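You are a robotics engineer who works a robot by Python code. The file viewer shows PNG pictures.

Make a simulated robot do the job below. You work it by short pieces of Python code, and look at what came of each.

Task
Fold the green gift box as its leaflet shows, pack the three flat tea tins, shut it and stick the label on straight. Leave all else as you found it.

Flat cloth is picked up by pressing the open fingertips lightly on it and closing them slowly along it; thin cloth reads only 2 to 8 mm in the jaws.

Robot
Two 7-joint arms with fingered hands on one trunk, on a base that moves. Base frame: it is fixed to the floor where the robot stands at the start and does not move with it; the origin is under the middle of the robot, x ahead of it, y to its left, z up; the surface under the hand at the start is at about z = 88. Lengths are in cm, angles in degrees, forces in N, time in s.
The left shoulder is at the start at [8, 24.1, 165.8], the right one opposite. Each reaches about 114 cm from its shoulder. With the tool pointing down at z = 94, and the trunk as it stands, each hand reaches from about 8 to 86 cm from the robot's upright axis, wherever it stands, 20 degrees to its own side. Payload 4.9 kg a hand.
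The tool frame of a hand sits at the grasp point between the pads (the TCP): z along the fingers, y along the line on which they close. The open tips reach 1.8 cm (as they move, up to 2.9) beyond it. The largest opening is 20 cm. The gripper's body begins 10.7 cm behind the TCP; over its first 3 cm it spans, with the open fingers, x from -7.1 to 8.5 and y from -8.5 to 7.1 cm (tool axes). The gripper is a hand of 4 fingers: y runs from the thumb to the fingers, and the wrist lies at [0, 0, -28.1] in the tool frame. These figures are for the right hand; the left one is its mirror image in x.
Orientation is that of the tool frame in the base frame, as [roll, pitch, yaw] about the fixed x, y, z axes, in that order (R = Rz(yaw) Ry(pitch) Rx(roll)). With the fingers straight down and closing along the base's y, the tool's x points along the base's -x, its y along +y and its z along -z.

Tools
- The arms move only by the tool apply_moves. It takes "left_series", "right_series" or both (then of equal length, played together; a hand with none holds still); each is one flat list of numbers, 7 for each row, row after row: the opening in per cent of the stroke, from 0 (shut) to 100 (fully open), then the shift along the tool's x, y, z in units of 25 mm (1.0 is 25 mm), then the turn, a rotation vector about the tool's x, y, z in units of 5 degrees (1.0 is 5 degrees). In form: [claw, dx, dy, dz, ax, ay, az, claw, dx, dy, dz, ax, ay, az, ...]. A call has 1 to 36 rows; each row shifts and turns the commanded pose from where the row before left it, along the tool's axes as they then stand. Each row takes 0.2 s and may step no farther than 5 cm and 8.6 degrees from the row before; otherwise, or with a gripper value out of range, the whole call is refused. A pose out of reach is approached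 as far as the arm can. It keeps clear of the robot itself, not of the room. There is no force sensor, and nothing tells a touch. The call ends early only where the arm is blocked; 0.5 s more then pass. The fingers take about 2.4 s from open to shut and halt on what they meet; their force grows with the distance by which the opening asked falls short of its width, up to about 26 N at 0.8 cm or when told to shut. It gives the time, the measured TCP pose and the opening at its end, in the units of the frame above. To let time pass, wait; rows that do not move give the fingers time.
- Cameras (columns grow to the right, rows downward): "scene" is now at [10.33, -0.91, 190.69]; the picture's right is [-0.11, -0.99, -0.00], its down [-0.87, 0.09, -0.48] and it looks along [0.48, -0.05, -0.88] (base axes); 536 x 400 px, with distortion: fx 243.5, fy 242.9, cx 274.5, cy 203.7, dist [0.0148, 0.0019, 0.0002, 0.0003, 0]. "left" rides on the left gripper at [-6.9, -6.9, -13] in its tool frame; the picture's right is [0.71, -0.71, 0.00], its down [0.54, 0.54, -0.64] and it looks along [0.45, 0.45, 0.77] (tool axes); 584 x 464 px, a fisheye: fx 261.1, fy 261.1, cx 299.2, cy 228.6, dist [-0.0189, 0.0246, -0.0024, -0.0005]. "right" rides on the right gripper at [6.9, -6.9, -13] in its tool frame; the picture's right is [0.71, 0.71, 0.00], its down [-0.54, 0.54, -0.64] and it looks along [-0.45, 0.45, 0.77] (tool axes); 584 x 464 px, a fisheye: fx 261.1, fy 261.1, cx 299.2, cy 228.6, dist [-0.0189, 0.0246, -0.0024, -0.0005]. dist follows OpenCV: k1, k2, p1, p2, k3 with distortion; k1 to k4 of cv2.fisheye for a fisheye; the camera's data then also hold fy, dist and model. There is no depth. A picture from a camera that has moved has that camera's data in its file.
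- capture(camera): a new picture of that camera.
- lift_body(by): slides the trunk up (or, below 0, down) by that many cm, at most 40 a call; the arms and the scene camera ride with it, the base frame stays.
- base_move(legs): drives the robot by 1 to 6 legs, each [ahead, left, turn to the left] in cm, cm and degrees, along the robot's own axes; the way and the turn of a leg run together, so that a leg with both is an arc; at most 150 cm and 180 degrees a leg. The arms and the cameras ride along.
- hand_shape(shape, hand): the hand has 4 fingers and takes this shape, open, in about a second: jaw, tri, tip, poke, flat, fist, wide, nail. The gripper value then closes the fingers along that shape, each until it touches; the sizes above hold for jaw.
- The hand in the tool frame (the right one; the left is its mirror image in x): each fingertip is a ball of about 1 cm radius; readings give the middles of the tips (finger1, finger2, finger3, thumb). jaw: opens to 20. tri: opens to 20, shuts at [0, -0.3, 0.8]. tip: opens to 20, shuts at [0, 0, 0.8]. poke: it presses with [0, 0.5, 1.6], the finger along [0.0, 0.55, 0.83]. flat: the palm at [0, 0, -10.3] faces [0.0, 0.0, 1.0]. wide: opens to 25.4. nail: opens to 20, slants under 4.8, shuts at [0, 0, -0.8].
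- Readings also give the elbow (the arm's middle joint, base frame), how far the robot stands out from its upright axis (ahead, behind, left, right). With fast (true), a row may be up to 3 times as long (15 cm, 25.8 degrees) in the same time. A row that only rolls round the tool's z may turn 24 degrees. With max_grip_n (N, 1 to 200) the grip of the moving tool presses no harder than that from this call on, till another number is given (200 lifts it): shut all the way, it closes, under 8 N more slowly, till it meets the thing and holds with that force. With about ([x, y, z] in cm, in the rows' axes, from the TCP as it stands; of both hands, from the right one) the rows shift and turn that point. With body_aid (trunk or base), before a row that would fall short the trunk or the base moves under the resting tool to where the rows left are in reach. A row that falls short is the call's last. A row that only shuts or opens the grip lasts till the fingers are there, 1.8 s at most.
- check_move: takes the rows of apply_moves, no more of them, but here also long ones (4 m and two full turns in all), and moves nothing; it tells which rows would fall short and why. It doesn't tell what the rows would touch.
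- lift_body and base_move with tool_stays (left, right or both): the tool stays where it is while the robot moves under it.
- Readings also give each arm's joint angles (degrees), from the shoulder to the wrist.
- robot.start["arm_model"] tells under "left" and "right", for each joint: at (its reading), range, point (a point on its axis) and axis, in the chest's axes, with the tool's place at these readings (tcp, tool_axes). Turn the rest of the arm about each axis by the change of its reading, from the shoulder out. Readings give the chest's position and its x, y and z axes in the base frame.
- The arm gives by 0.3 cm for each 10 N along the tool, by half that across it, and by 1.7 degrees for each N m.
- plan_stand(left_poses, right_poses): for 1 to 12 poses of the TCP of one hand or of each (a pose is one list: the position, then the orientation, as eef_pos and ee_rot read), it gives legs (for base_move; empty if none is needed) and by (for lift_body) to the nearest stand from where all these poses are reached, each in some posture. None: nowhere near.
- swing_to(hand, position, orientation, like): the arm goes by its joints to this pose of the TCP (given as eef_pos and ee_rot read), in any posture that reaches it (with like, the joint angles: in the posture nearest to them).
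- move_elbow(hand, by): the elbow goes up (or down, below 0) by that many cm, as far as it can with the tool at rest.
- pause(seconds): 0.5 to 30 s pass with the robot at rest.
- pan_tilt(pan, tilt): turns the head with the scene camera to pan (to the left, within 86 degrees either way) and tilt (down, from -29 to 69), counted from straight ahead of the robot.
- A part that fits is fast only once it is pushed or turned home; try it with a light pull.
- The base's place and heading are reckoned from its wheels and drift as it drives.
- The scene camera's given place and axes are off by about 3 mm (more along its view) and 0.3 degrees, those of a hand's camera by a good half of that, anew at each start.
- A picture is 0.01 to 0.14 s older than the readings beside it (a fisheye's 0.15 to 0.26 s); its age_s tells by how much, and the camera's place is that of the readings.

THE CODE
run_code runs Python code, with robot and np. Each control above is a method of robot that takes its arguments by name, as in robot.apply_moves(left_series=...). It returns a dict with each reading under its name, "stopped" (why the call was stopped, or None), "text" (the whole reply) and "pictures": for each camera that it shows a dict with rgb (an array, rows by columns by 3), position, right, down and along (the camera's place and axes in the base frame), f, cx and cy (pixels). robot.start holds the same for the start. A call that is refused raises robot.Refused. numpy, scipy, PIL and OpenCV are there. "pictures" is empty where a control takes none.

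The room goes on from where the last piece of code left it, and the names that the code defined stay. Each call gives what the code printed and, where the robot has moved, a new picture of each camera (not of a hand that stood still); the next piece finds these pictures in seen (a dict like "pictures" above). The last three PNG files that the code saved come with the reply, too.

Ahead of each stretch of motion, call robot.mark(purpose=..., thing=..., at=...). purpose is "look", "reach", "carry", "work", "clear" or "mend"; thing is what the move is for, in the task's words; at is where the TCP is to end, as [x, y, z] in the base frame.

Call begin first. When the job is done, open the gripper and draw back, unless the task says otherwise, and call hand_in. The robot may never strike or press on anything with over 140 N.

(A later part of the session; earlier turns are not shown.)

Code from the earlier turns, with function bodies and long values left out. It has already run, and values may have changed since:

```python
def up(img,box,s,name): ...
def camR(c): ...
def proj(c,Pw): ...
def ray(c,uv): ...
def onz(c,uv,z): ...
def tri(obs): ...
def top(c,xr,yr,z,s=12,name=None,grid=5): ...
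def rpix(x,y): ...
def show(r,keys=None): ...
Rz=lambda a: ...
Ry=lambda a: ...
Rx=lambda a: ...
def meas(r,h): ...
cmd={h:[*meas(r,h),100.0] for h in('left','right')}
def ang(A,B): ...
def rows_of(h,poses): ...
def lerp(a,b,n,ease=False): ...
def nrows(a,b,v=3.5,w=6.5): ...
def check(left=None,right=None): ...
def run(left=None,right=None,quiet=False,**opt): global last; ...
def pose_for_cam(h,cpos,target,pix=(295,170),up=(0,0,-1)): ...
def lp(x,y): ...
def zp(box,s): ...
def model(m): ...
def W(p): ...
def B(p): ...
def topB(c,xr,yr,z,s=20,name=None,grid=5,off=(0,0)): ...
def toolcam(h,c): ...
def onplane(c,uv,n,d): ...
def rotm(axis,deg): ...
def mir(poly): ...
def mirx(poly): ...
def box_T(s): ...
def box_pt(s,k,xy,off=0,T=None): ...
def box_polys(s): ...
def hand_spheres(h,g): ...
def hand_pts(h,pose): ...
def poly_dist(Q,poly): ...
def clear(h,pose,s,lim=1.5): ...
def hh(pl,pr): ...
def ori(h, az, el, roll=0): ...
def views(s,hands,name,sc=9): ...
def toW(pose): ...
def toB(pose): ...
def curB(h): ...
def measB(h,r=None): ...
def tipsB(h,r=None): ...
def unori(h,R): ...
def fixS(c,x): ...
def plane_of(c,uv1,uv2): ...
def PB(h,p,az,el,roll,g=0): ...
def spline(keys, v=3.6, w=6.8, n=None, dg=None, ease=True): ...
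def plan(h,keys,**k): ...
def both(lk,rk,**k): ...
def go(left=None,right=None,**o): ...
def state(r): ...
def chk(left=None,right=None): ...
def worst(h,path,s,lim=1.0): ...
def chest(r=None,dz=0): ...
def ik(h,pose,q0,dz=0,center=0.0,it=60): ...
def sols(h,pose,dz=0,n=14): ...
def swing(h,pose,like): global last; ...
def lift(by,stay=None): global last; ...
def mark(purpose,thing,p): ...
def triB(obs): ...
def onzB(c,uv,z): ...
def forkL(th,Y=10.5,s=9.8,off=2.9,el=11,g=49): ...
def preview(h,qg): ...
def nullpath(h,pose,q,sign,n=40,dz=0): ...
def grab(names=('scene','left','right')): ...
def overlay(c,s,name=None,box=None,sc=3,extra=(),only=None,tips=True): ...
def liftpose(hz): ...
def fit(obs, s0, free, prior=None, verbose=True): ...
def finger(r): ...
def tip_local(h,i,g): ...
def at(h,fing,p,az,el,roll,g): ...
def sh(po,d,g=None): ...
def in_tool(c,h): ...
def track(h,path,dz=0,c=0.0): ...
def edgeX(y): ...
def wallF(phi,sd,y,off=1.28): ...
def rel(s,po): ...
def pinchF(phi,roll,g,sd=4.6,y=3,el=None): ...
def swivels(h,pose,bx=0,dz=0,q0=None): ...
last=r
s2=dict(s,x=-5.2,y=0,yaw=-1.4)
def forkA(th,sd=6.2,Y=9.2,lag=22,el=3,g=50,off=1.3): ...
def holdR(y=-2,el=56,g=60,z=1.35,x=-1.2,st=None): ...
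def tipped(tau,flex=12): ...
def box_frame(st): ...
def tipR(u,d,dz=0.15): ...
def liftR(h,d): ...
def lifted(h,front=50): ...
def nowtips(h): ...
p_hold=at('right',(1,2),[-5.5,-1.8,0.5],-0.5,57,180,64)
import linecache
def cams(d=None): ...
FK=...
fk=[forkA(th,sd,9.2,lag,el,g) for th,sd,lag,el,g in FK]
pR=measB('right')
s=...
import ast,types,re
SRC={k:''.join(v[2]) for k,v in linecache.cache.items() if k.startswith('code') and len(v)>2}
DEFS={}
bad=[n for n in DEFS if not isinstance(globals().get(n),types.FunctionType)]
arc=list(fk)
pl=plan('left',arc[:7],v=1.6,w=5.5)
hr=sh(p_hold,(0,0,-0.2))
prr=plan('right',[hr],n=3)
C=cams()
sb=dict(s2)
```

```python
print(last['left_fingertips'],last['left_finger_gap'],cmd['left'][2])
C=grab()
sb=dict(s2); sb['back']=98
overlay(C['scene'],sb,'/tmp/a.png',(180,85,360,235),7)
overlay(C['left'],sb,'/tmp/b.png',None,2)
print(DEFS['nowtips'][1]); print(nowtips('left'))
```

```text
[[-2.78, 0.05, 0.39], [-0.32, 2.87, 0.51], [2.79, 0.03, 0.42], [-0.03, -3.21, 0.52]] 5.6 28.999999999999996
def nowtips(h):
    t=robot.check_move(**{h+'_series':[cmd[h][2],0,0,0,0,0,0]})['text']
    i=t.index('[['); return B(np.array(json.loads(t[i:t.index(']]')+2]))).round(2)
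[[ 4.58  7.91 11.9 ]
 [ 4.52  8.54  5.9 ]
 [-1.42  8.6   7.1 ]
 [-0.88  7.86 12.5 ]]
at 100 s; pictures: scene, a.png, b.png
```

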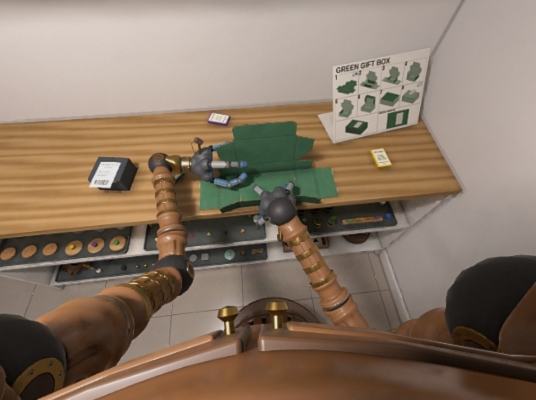

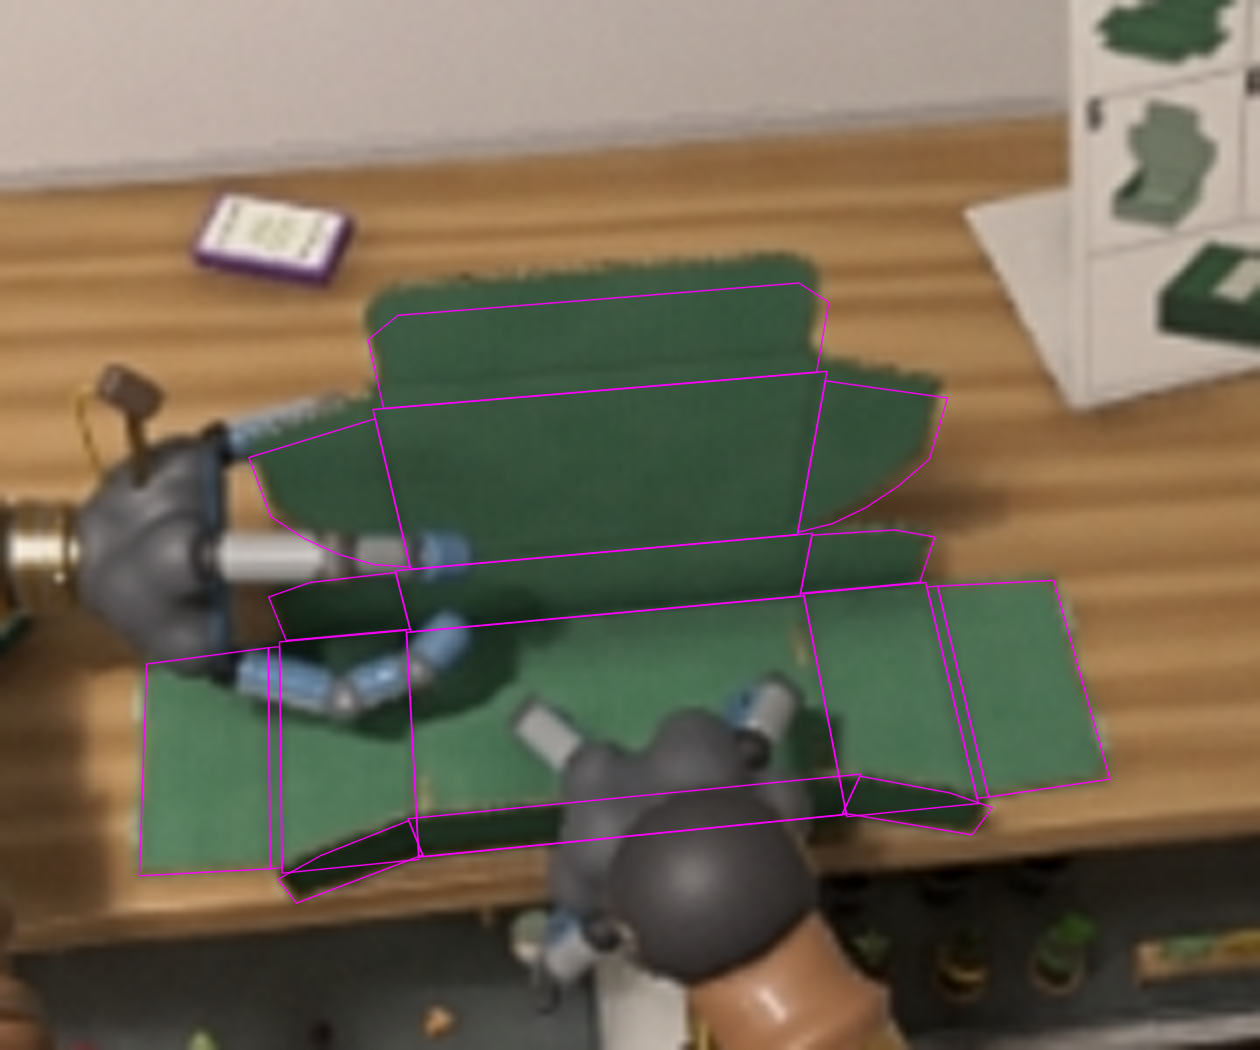

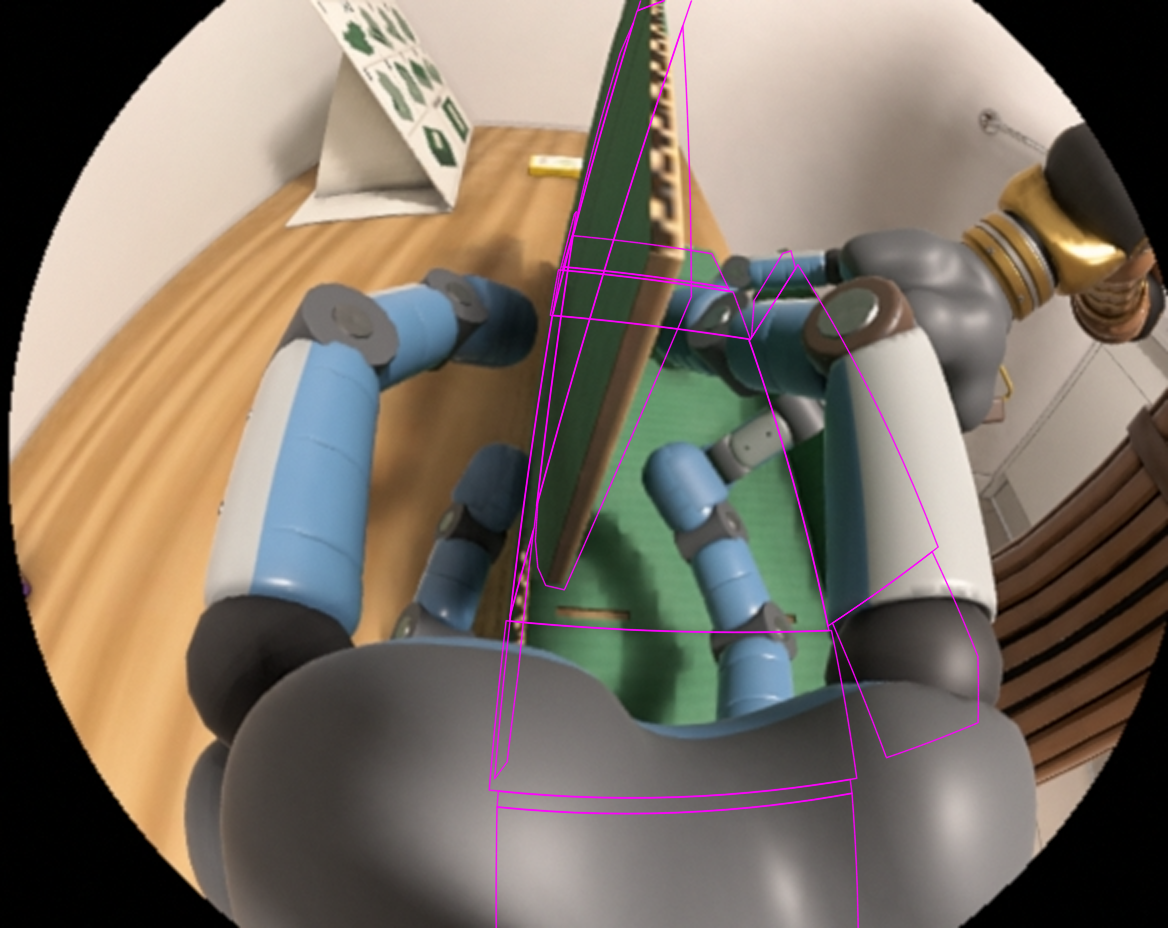

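```python
s2.update(x=-3.55,y=-0.4,yaw=-0.9)
FK2=[(111,6.3,18,11,27),(119,6.3,17,14,25),(126,6.3,16,17,24),(132,6.3,15,20,23),(138,6.3,15,23,22),(144,6.3,15,26,22)]
arc2=[forkA(th,sd,9.2,lag,el,g) for th,sd,lag,el,g in FK2]
pR=measB('right')
for (th,*_),p in zip(FK2,arc2):
    sb=dict(s2); sb['back']=th-4
    print(th,p[0].round(1),clear('left',p,sb,1.0),'| R',clear('right',pR,sb,1.0),hh(p,pR))
track('left',plan('left',arc2))
views(sb,[('left',arc2[-1]),('right',pR)],'/tmp/v.png')
```

```text
111 [0.4 9.1 9.1] {'back': (-0.23, 27), 'lid': (0.15, 27), 'earBL': (0.7, 25)} | R {'base': (0.13, 41), 'table': (-0.16, 55)} 4.5
119 [-0.7  9.1  8.3] {'back': (-0.23, 27), 'lid': (0.15, 27), 'earBL': (0.78, 25)} | R {'base': (0.13, 41), 'table': (-0.16, 55)} 4.0
126 [-1.5  9.1  7.6] {'back': (-0.23, 27), 'lid': (0.15, 27), 'earBL': (0.88, 25)} | R {'base': (0.13, 41), 'table': (-0.16, 55)} 3.1
132 [-2.2  9.2  6.9] {'back': (-0.23, 27), 'lid': (0.15, 27), 'earBL': (0.98, 25)} | R {'base': (0.13, 41), 'table': (-0.16, 55)} 2.5
138 [-2.7  9.3  6.3] {'back': (-0.23, 27), 'lid': (0.15, 27), 'dustL': (0.5, 43), 'sideL': (0.76, 5), 'table': (1.0, 5)} | R {'base': (0.13, 41), 'table': (-0.16, 55)} 2.2
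144 [-3.3  9.4  5.6] {'base': (0.75, 11), 'back': (-0.23, 27), 'lid': (0.14, 27), 'dustL': (0.02, 43), 'sideL': (0.34, 5), 'table': (0.58, 5)} | R {'base': (0.13, 41), 'lid': (-0.87, 59), 'tuck': (-0.76, 59), 'table': (-0.16, 55)} 2.3
track left end q [  -3.   13.   11.   87.   63. -102.   11.] elbow [-44.  29.  15.] min margin 13 max err 0.0
at 100 s; pictures: v.png
```

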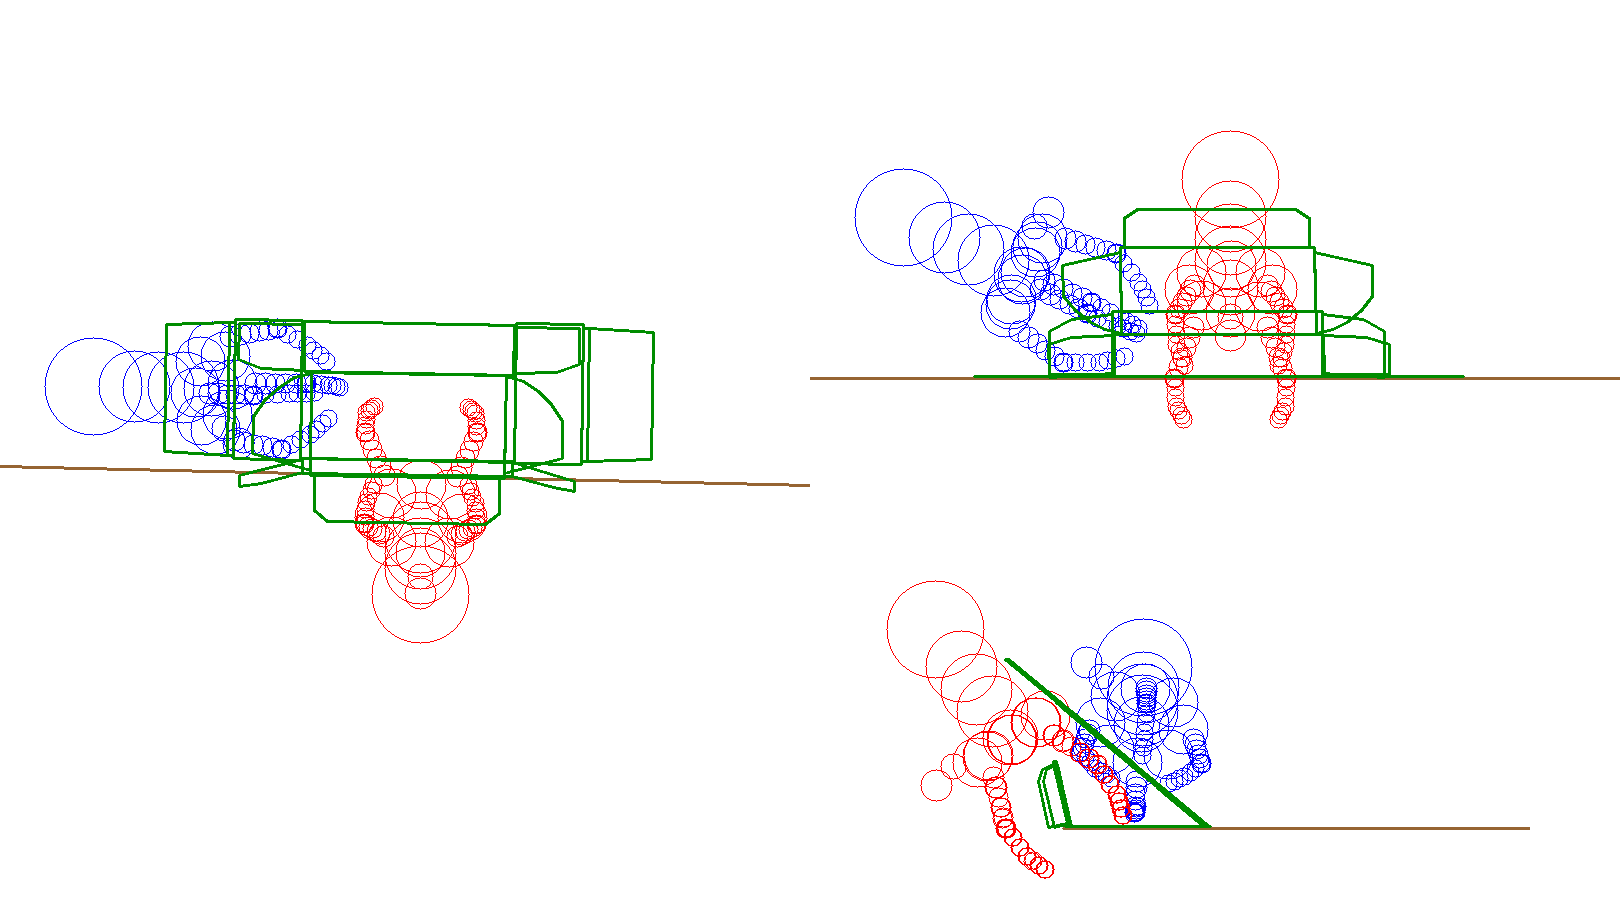

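```python
pl=plan('left',arc2,v=1.6,w=5.5)
mark('work','green gift box: over-fold back wall to set its crease',arc2[-1][0])
r=go(left=pl)
print(tipsB('left'),tipsB('right'))
```

```text
t 102.2 stopped None chest z 145.66
left [-3.4   9.32  5.63] [-90.7  26.   40. ] gap 4.51 err [-0.09 -0.05  0.07] 0.9 elbow [-44.  29.  15.] q [-2.7, 12.2, 11.2, 88.2, 62.9, -101.8, 10.6]
right [-10.05  -1.79  -0.97] [-1.000e-01  5.500e+01 -1.799e+02] gap 12.87 err [ 0.27 -0.03  0.91] 2.0 elbow [-63. -19.  13.] q [-18.0, -10.4, -9.4, 118.7, -16.6, -76.6, -19.8]
[[-3.24  7.2   8.2 ]
 [-0.08  8.53  5.25]
 [-3.73 10.    2.42]
 [-6.48  8.57  5.61]] [[-13.87   3.49  -4.59]
 [ -5.28   3.42   1.36]
 [ -5.31  -7.07   1.34]
 [-13.9   -7.01  -4.61]]
at 102 s; pictures: scene, left
```

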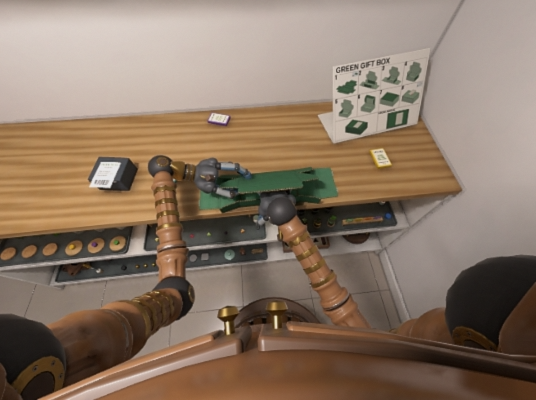

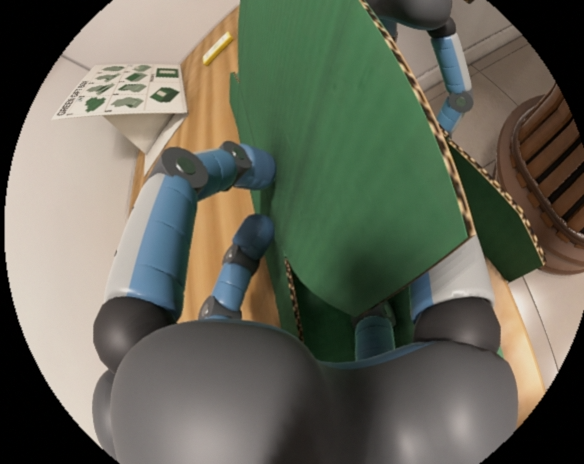

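```python
C=grab()
print(nowtips('left'))
sb=dict(s2); sb['back']=139; sb['lid']=-4
overlay(C['scene'],sb,'/tmp/a.png',(180,105,360,255),7)
overlay(C['left'],sb,'/tmp/b.png',None,2)
```

```text
[[-3.17  7.27  7.9 ]
 [-0.19  8.62  5.  ]
 [-3.75 10.07  2.2 ]
 [-6.57  8.58  5.3 ]]
at 102 s; pictures: scene, a.png, b.png
```

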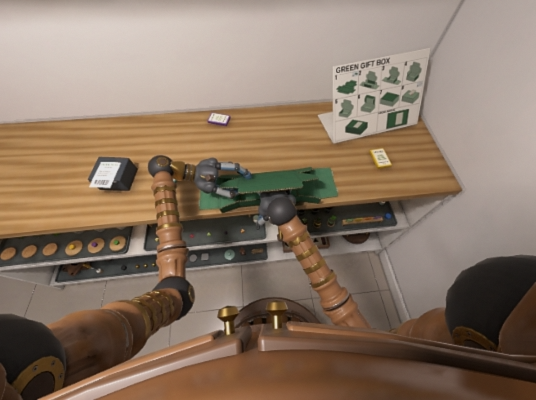

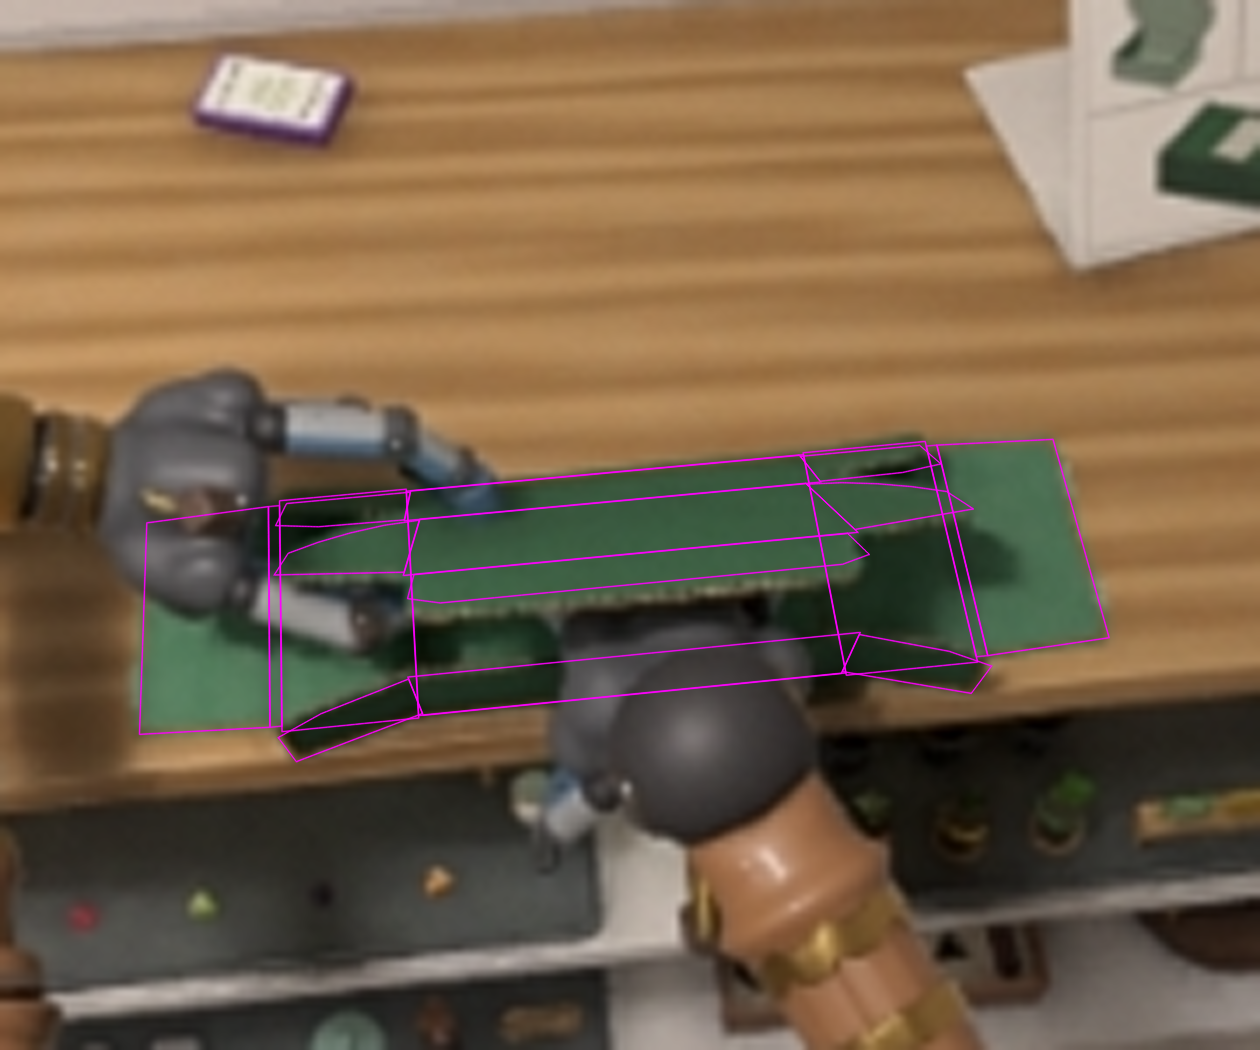

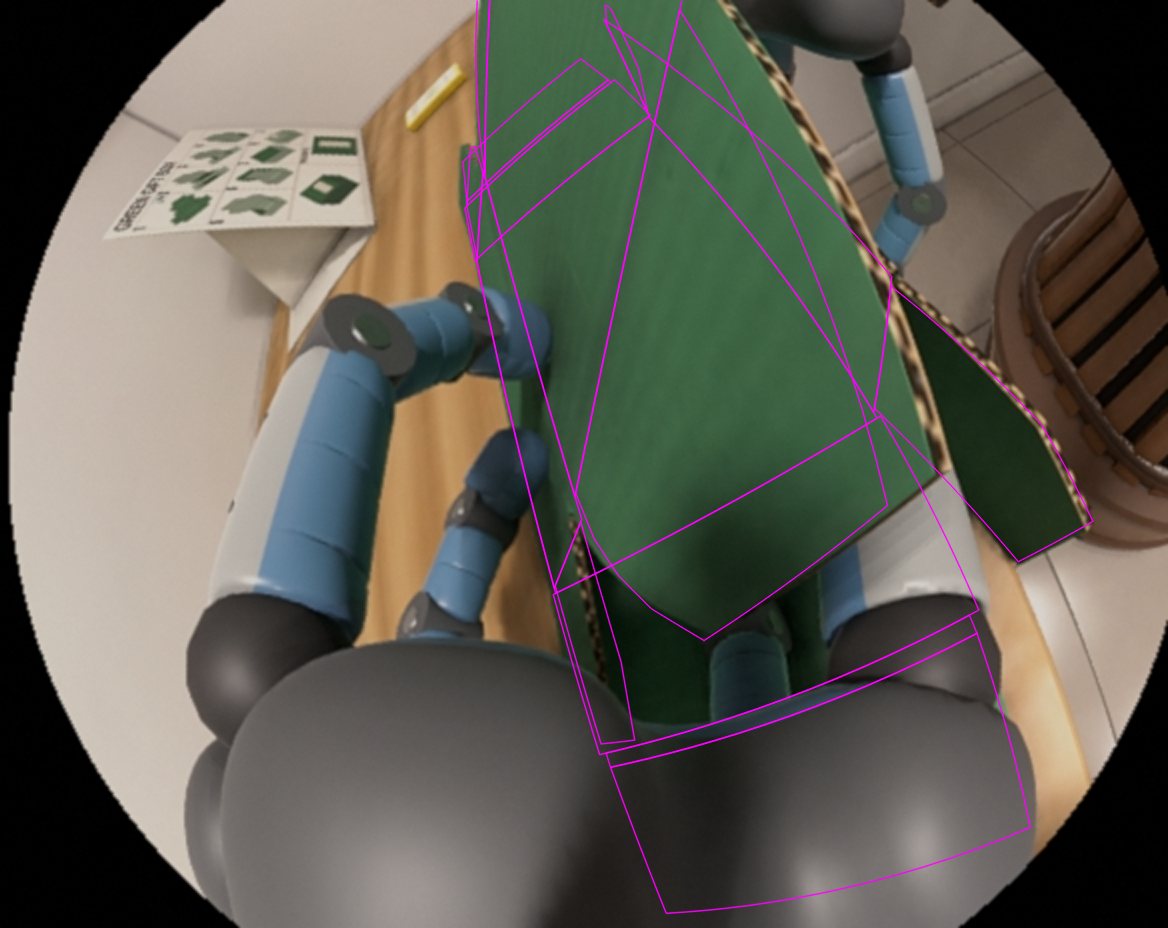

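```python
def tipon(h,idx,st,panel,xy,off,az,el,roll,g):
    return at(h,idx,box_pt(st,panel,xy,off),az+st.get('yaw',0),el,roll,g)
def ST(s,**k): d=dict(s); d.update(k); return d
s2.update(back=66,lid=0,earBL=-5,earBR=-5)
keysL=[];sts=[]
for th,sd,Y,roll,el in[(125,6.1,9.6,20,25),(105,5.6,11.0,2,24),(88,4.9,13.2,-10,24),(74,4.1,15.8,-14,25)]:
    st=ST(s2,back=th,earBL=-4); keysL.append(tipon('left',(1,),st,'back',(7.6+sd,Y),-1.3,-90,el,roll,22)); sts.append(st)
for psi,bk,n_,roll in[(0,68,5.6,-12),(20,74,5.7,-8),(45,74,5.7,-4),(70,70,5.7,0),(95,66,5.7,0),(120,62,5.7,0),(142,60,5.7,0)]:
    st=ST(s2,back=bk,earBL=psi); keysL.append(tipon('left',(1,),st,'earBL',(7.6+3.4,11.65+n_),-1.3,-90,26,roll,22)); sts.append(st)
pR=measB('right')
for p,st in zip(keysL,sts): print(st['back'],st['earBL'],p[0].round(1),clear('left',p,st,1.0),hh(p,pR))
track('left',plan('left',keysL))
views(sts[-1],[('left',keysL[-1]),('right',pR)],'/tmp/v.png')
views(sts[4],[('left',keysL[4]),('right',pR)],'/tmp/v2.png')
```

```text
125 -4 [-1.1  9.3  7.5] {'back': (0.22, 27), 'lid': (0.66, 27), 'dustL': (-0.31, 43)} 3.5
105 -4 [ 1.7 10.4  8.2] {'back': (0.22, 27), 'earBL': (0.37, 27)} 6.6
88 -4 [ 3.9 12.3  7.7] {'back': (0.94, 27), 'lid': (0.95, 41), 'dustL': (0.86, 41), 'earBL': (0.11, 27)} 9.1
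74 -4 [ 5.  14.8  6.6] {'dustL': (0.35, 41), 'earBL': (-0.07, 27)} 11.5
68 0 [ 5.  16.3  5.6] {'earBL': (-0.18, 41)} 12.3
74 20 [ 2.6 16.6  6.3] {'dustL': (0.9, 37), 'earBL': (-0.45, 41)} 11.2
74 45 [ 0.2 15.8  6.8] {'earBL': (-0.18, 41)} 9.4
70 70 [-1.4 14.1  7.4] {'earBL': (0.22, 27)} 7.2
66 95 [-1.9 11.8  8. ] {'earBL': (0.22, 27)} 5.2
62 120 [-1.4  9.2  8.2] {'earBL': (0.22, 27)} 3.9
60 142 [-0.3  7.2  7.8] {'earBL': (0.22, 27)} 3.0
track left end q [  -5.   17.   13.   84.   61. -101.   52.] elbow [-41.  28.  16.] min margin 7 max err 0.0
at 102 s; pictures: v.png, v2.png
```

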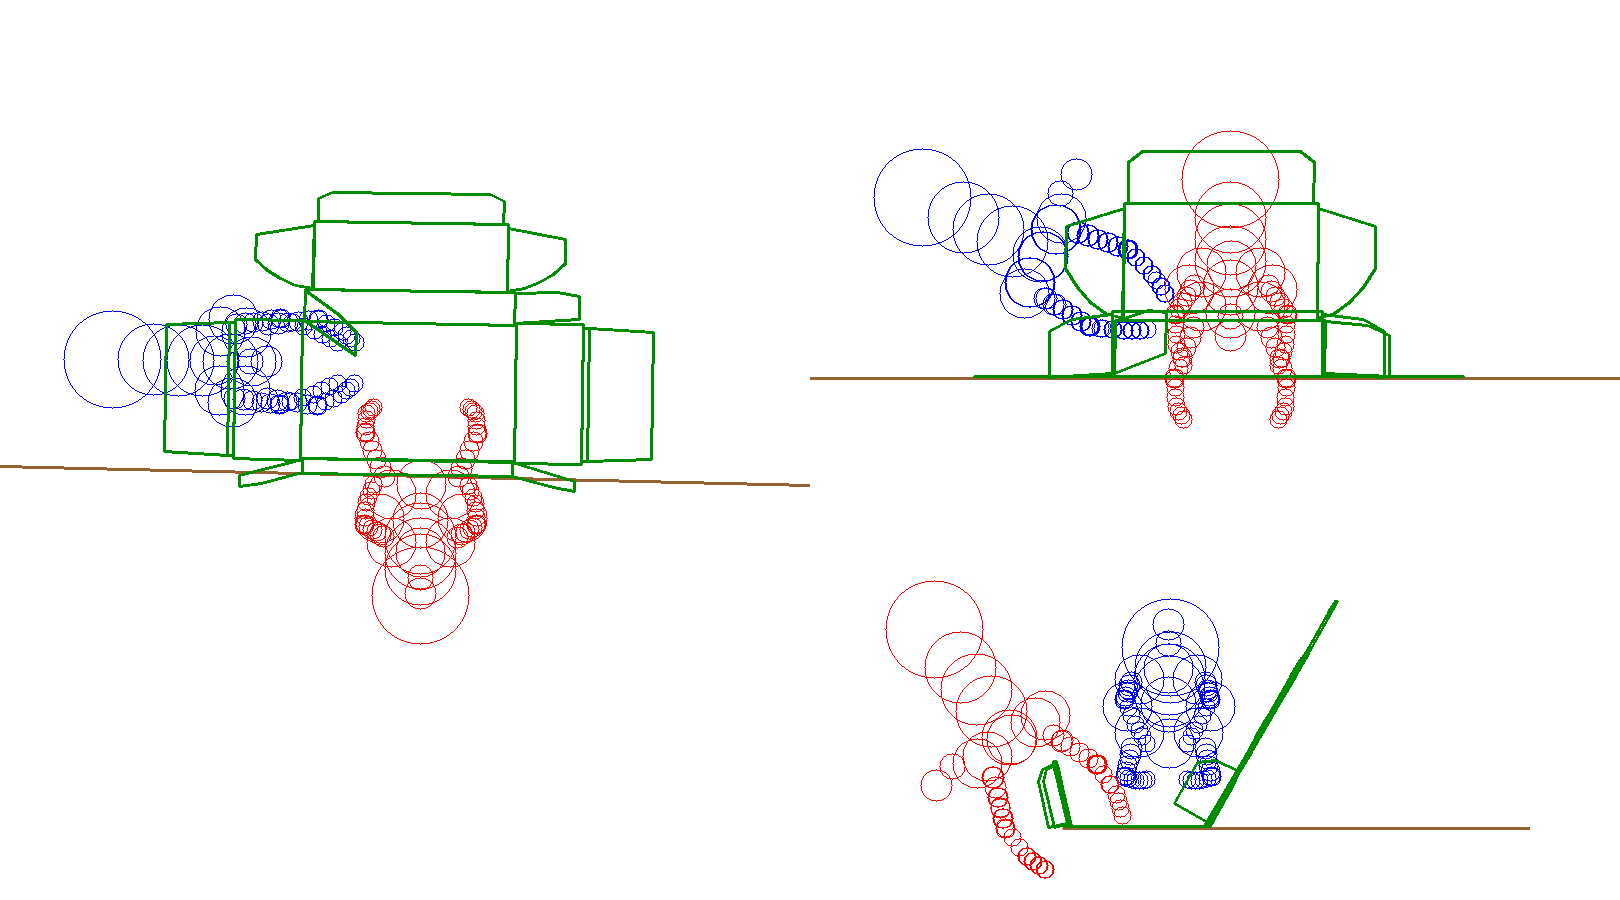

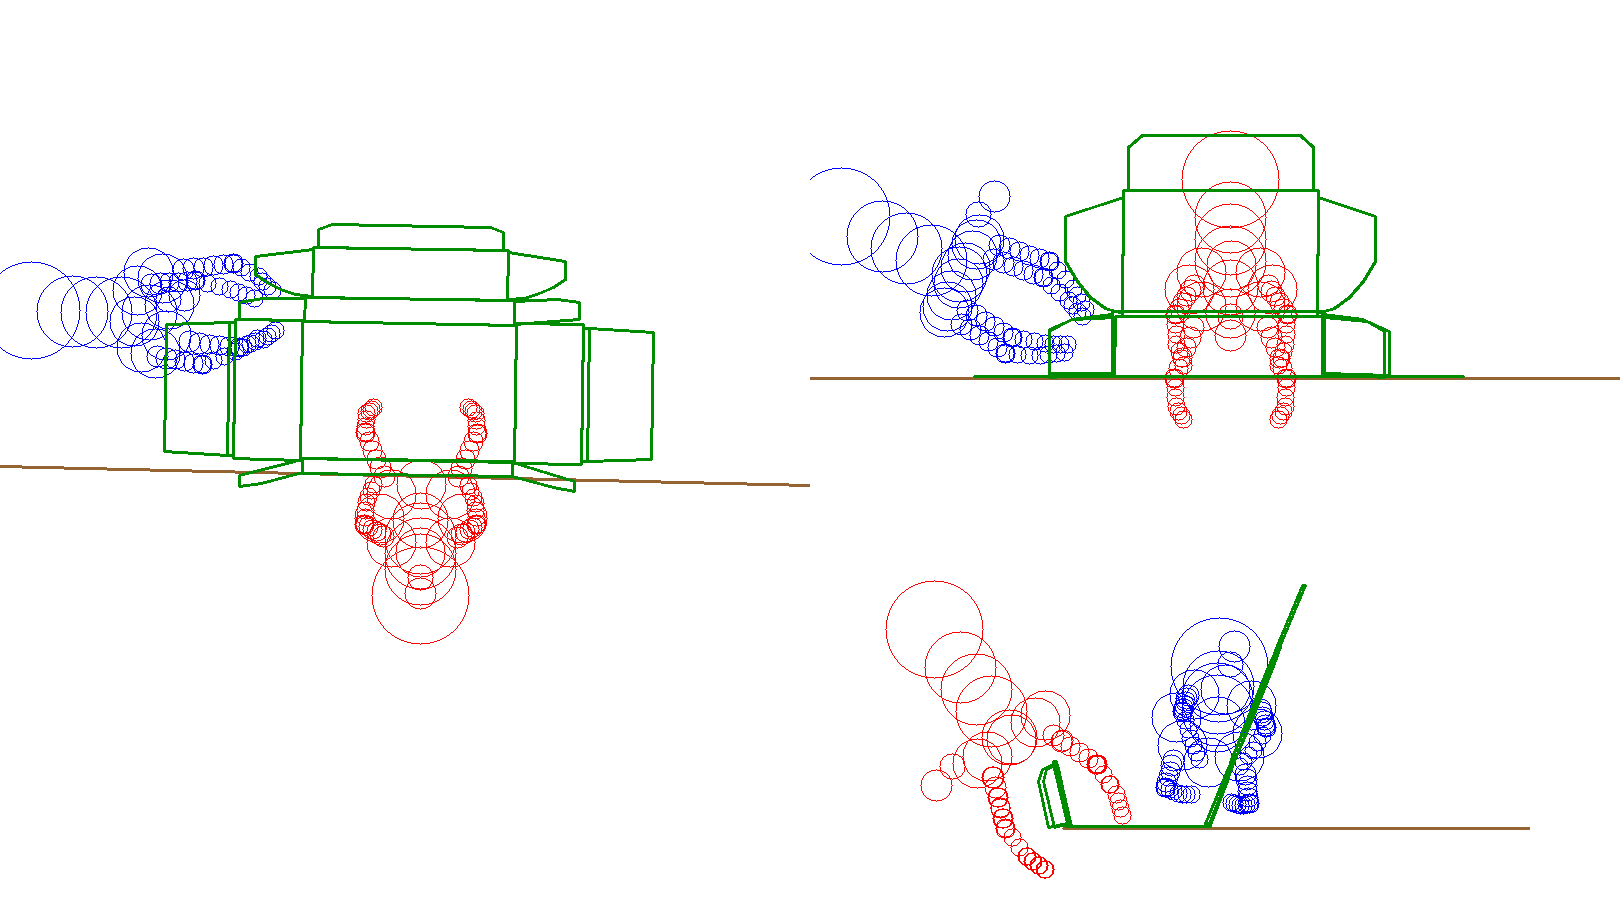

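```python
keysL=[];sts=[]
for th,sd,Y,az,roll,el in[(125,6.1,9.8,-90,21,22),(105,5.6,11.2,-88,1,21),(88,5.0,13.3,-86,-11,22),(74,4.3,15.8,-85,-15,23)]:
    st=ST(s2,back=th,earBL=-4); keysL.append(tipon('left',(1,),st,'back',(7.6+sd,Y),-1.3,az,el,roll,22)); sts.append(st)
for psi,bk,n_,roll in[(0,68,5.6,-14),(20,74,5.7,-11),(45,74,5.7,-7),(70,70,5.7,-3),(95,66,5.7,0),(120,62,5.7,0),(142,60,5.7,0)]:
    st=ST(s2,back=bk,earBL=psi); keysL.append(tipon('left',(1,),st,'earBL',(7.6+3.6,11.65+n_),-1.3,-84,24,roll,22)); sts.append(st)
for p,st in zip(keysL,sts): print(st['back'],st['earBL'],p[0].round(1),clear('left',p,st,0.6),hh(p,pR))
pl=plan('left',keysL,v=1.9,w=6); print(len(pl)); track('left',pl)
mark('work','green gift box: fold back-left ear in',keysL[-1][0])
r=go(left=pl)
```

```text
125 -4 [-1.1  9.6  7.4] {'back': (0.22, 27), 'dustL': (0.33, 43)} 3.7
105 -4 [ 1.7 10.6  8.3] {'back': (0.22, 27), 'earBL': (0.3, 27)} 6.6
88 -4 [ 4.  12.4  7.9] {'earBL': (0.1, 27)} 9.0
74 -4 [ 5.2 14.8  6.8] {'dustL': (0.5, 41), 'earBL': (-0.07, 27)} 11.3
68 0 [ 5.3 16.2  5.8] {'earBL': (0.22, 27)} 12.4
74 20 [ 2.9 16.4  6.6] {'earBL': (0.05, 41)} 11.4
74 45 [ 0.4 15.6  7.1] {'earBL': (-0.1, 41)} 9.5
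70 70 [-1.2 13.9  7.7] {'earBL': (0.22, 27)} 7.3
66 95 [-1.8 11.6  8.2] {'earBL': (0.22, 27)} 5.2
62 120 [-1.3  9.1  8.4] {'earBL': (0.22, 27)} 3.8
60 142 [-0.2  7.1  7.9] {'earBL': (0.22, 27)} 2.8
21
track left end q [ -6.  14.  13.  88.  63. -96.  55.] elbow [-44.  28.  15.] min margin 11 max err 0.0
t 107.7 stopped None chest z 145.65
left [-0.21  7.13  7.78] [-85.   24.1   0.2] gap 4.63 err [-0.02  0.04 -0.16] 0.3 elbow [-44.  28.  15.] q [-5.8, 13.0, 12.6, 89.1, 63.6, -95.6, 55.1]
right [-10.03  -1.81  -0.95] [ -0.6  55.  179.9] gap 12.86 err [ 0.3  -0.05  0.93] 2.0 elbow [-63. -19.  13.] q [-18.1, -10.4, -9.5, 118.7, -16.9, -76.7, -19.6]
at 108 s; pictures: scene, left
```

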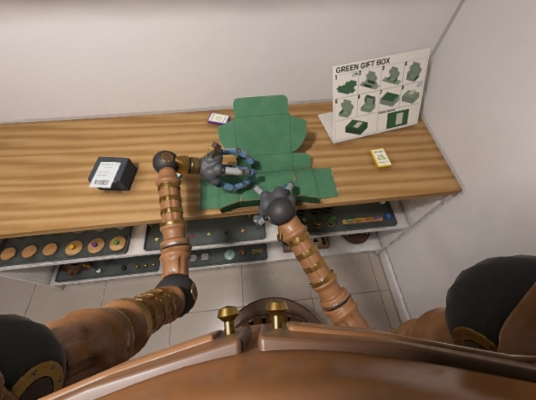

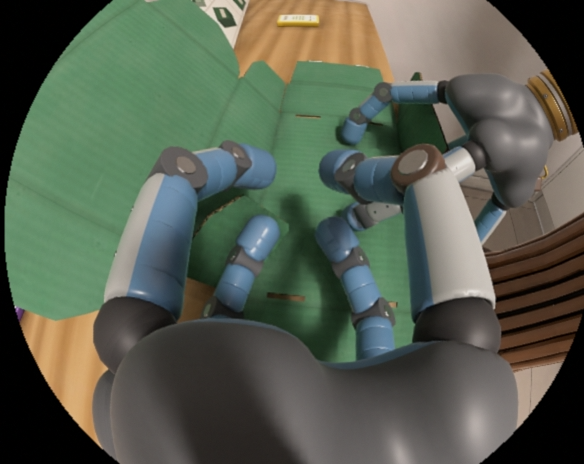

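```python
C=grab()
print(nowtips('left'))
sb=ST(s2,back=62,earBL=140)
overlay(C['scene'],sb,'/tmp/a.png',(180,95,360,245),7)
overlay(C['left'],sb,'/tmp/b.png',None,2)
```

```text
[[ 1.99  5.64  9.6 ]
 [ 1.89  7.41  5.4 ]
 [-2.61  7.03  5.4 ]
 [-2.51  5.26  9.5 ]]
at 108 s; pictures: scene, a.png, b.png
```

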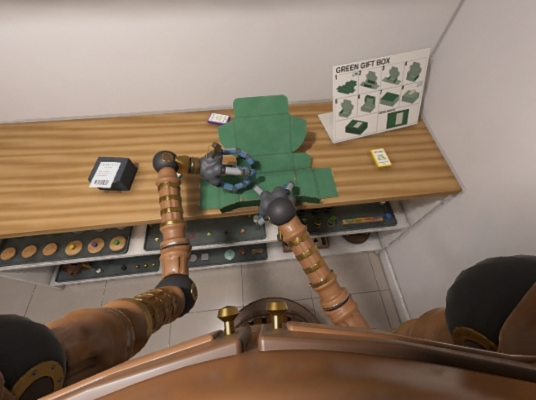

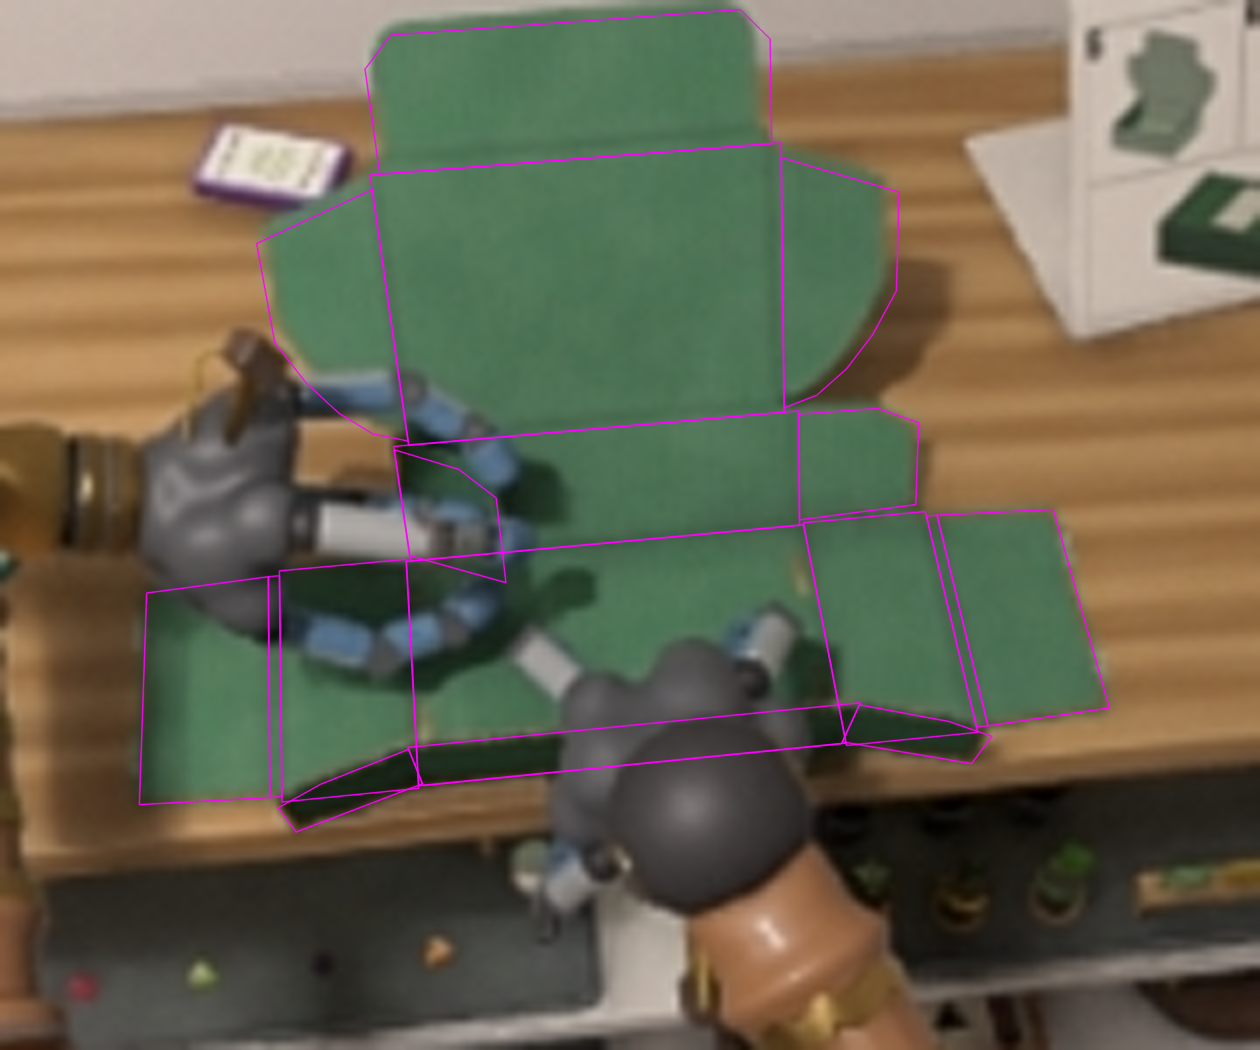

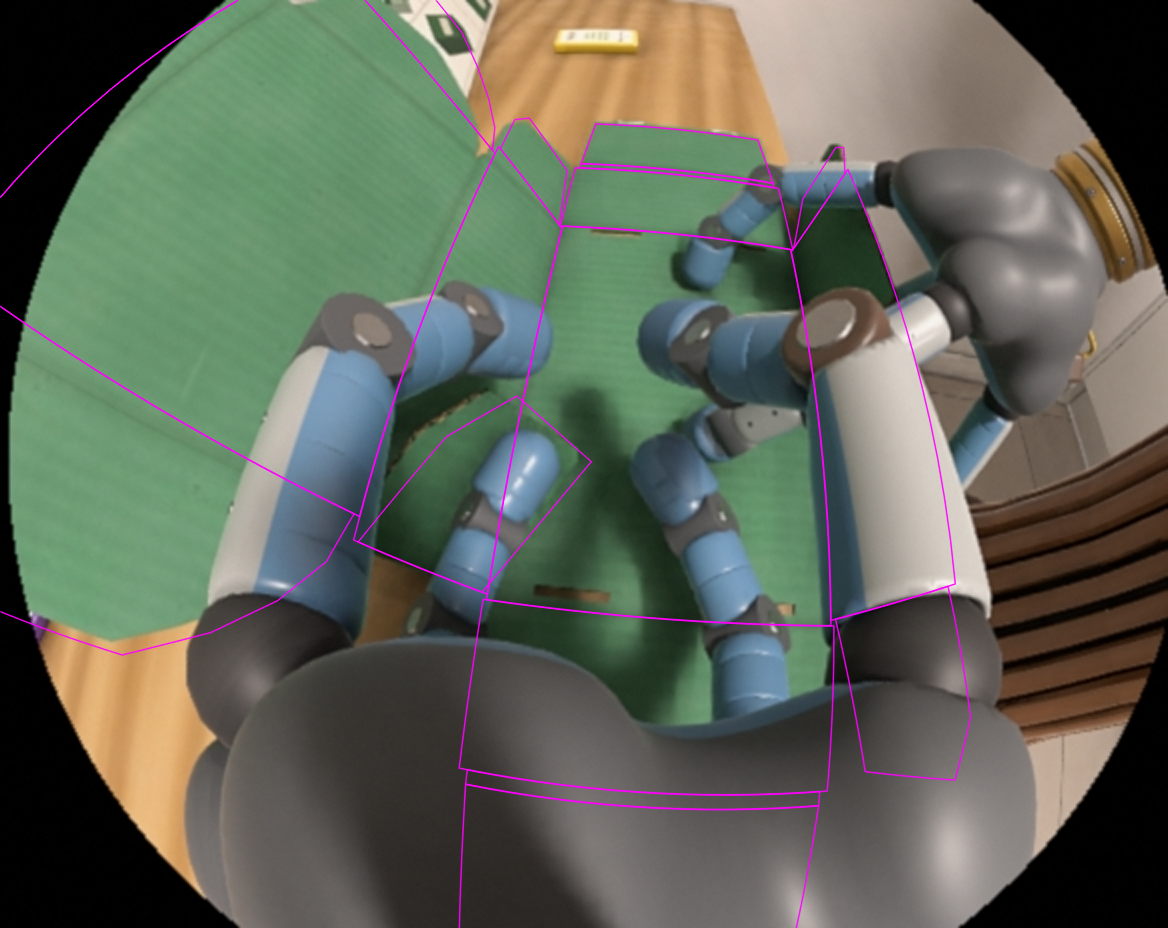

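```python
s2.update(back=66,earBL=72,earBR=-2)
keysL=[];sts=[]
for p,e in[((2.2,11.5,4.9),105),((-1.5,16.2,4.4),72)]:
    keysL.append(rel(s2,at('left',(1,),[p[0],p[1],p[2]],-84,24,0,22))); sts.append(ST(s2,earBL=e))
for p in[(-9.6,20.4,3.4),(-11.6,19.6,3.1)]:
    keysL.append(rel(s2,at('left',(2,),p,-82,24,6,22))); sts.append(s2)
for psi,fr,n_,roll in[(-12,79,5.7,8),(15,84,5.7,6),(45,84,5.7,4),(70,80,5.7,2),(95,77,5.7,0),(118,73,5.7,0),(136,71,5.7,0)]:
    st=ST(s2,front=fr,earFL=psi); keysL.append(tipon('left',(2,),st,'earFL',(-7.6-3.6,11.65+n_),-1.3,-84,24,roll,22)); sts.append(st)
pR=measB('right')
for p,st in zip(keysL,sts): print(st['front'],st['earFL'],p[0].round(1),clear('left',p,st,0.8),hh(p,pR),clear('right',pR,st,1.0))
pl=plan('left',keysL,v=2.2,w=6); print(len(pl)); track('left',pl)
views(sts[-1],[('left',keysL[-1]),('right',pR)],'/tmp/v.png')
```

```text
77 -16 [-3.4 10.7  7.3] {'earBL': (0.34, 41)} 3.3 {'base': (0.16, 27), 'table': (-0.16, 55)}
77 -16 [-7.  15.4  6.8] {} 7.2 {'base': (0.16, 27), 'table': (-0.16, 55)}
77 -16 [-10.8  20.1   6. ] {} 12.1 {'base': (0.16, 27), 'table': (-0.16, 55)}
77 -16 [-12.8  19.4   5.7] {'earFL': (0.5, 13)} 11.3 {'base': (0.16, 27), 'table': (-0.16, 55)}
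79 -12 [-12.   16.6   5.9] {'earFL': (0.22, 13)} 8.6 {'base': (0.16, 27), 'front': (0.95, 16), 'table': (-0.16, 55)}
84 15 [-9.  17.1  6.4] {'earFL': (0.02, 55)} 9.1 {'base': (0.16, 27), 'front': (0.48, 16), 'table': (-0.16, 55)}
84 45 [-6.1 16.2  6.6] {'earFL': (-0.14, 55)} 7.9 {'base': (0.16, 27), 'front': (0.48, 16), 'table': (-0.16, 55)}
80 70 [-4.5 14.4  7. ] {'earBL': (0.52, 27), 'earFL': (0.22, 13)} 6.3 {'base': (0.16, 27), 'front': (0.84, 16), 'table': (-0.16, 55)}
77 95 [-3.9 12.1  7.4] {'earBL': (-0.96, 26), 'earFL': (0.22, 13)} 4.4 {'base': (0.16, 27), 'table': (-0.16, 55)}
73 118 [-4.4  9.8  7.6] {'earBL': (-0.5, 23), 'earFL': (0.22, 13)} 2.3 {'base': (0.16, 27), 'table': (-0.16, 55)}
71 136 [-5.3  8.1  7.5] {'earBL': (-0.68, 21), 'earFL': (0.22, 13)} 0.8 {'base': (0.16, 27), 'earFL': (0.48, 19), 'table': (-0.16, 55)}
19
track left end q [ -6.   7.  13.  96.  65. -96.  56.] elbow [-48.  29.  14.] min margin 8 max err 0.0
at 108 s; pictures: v.png
```

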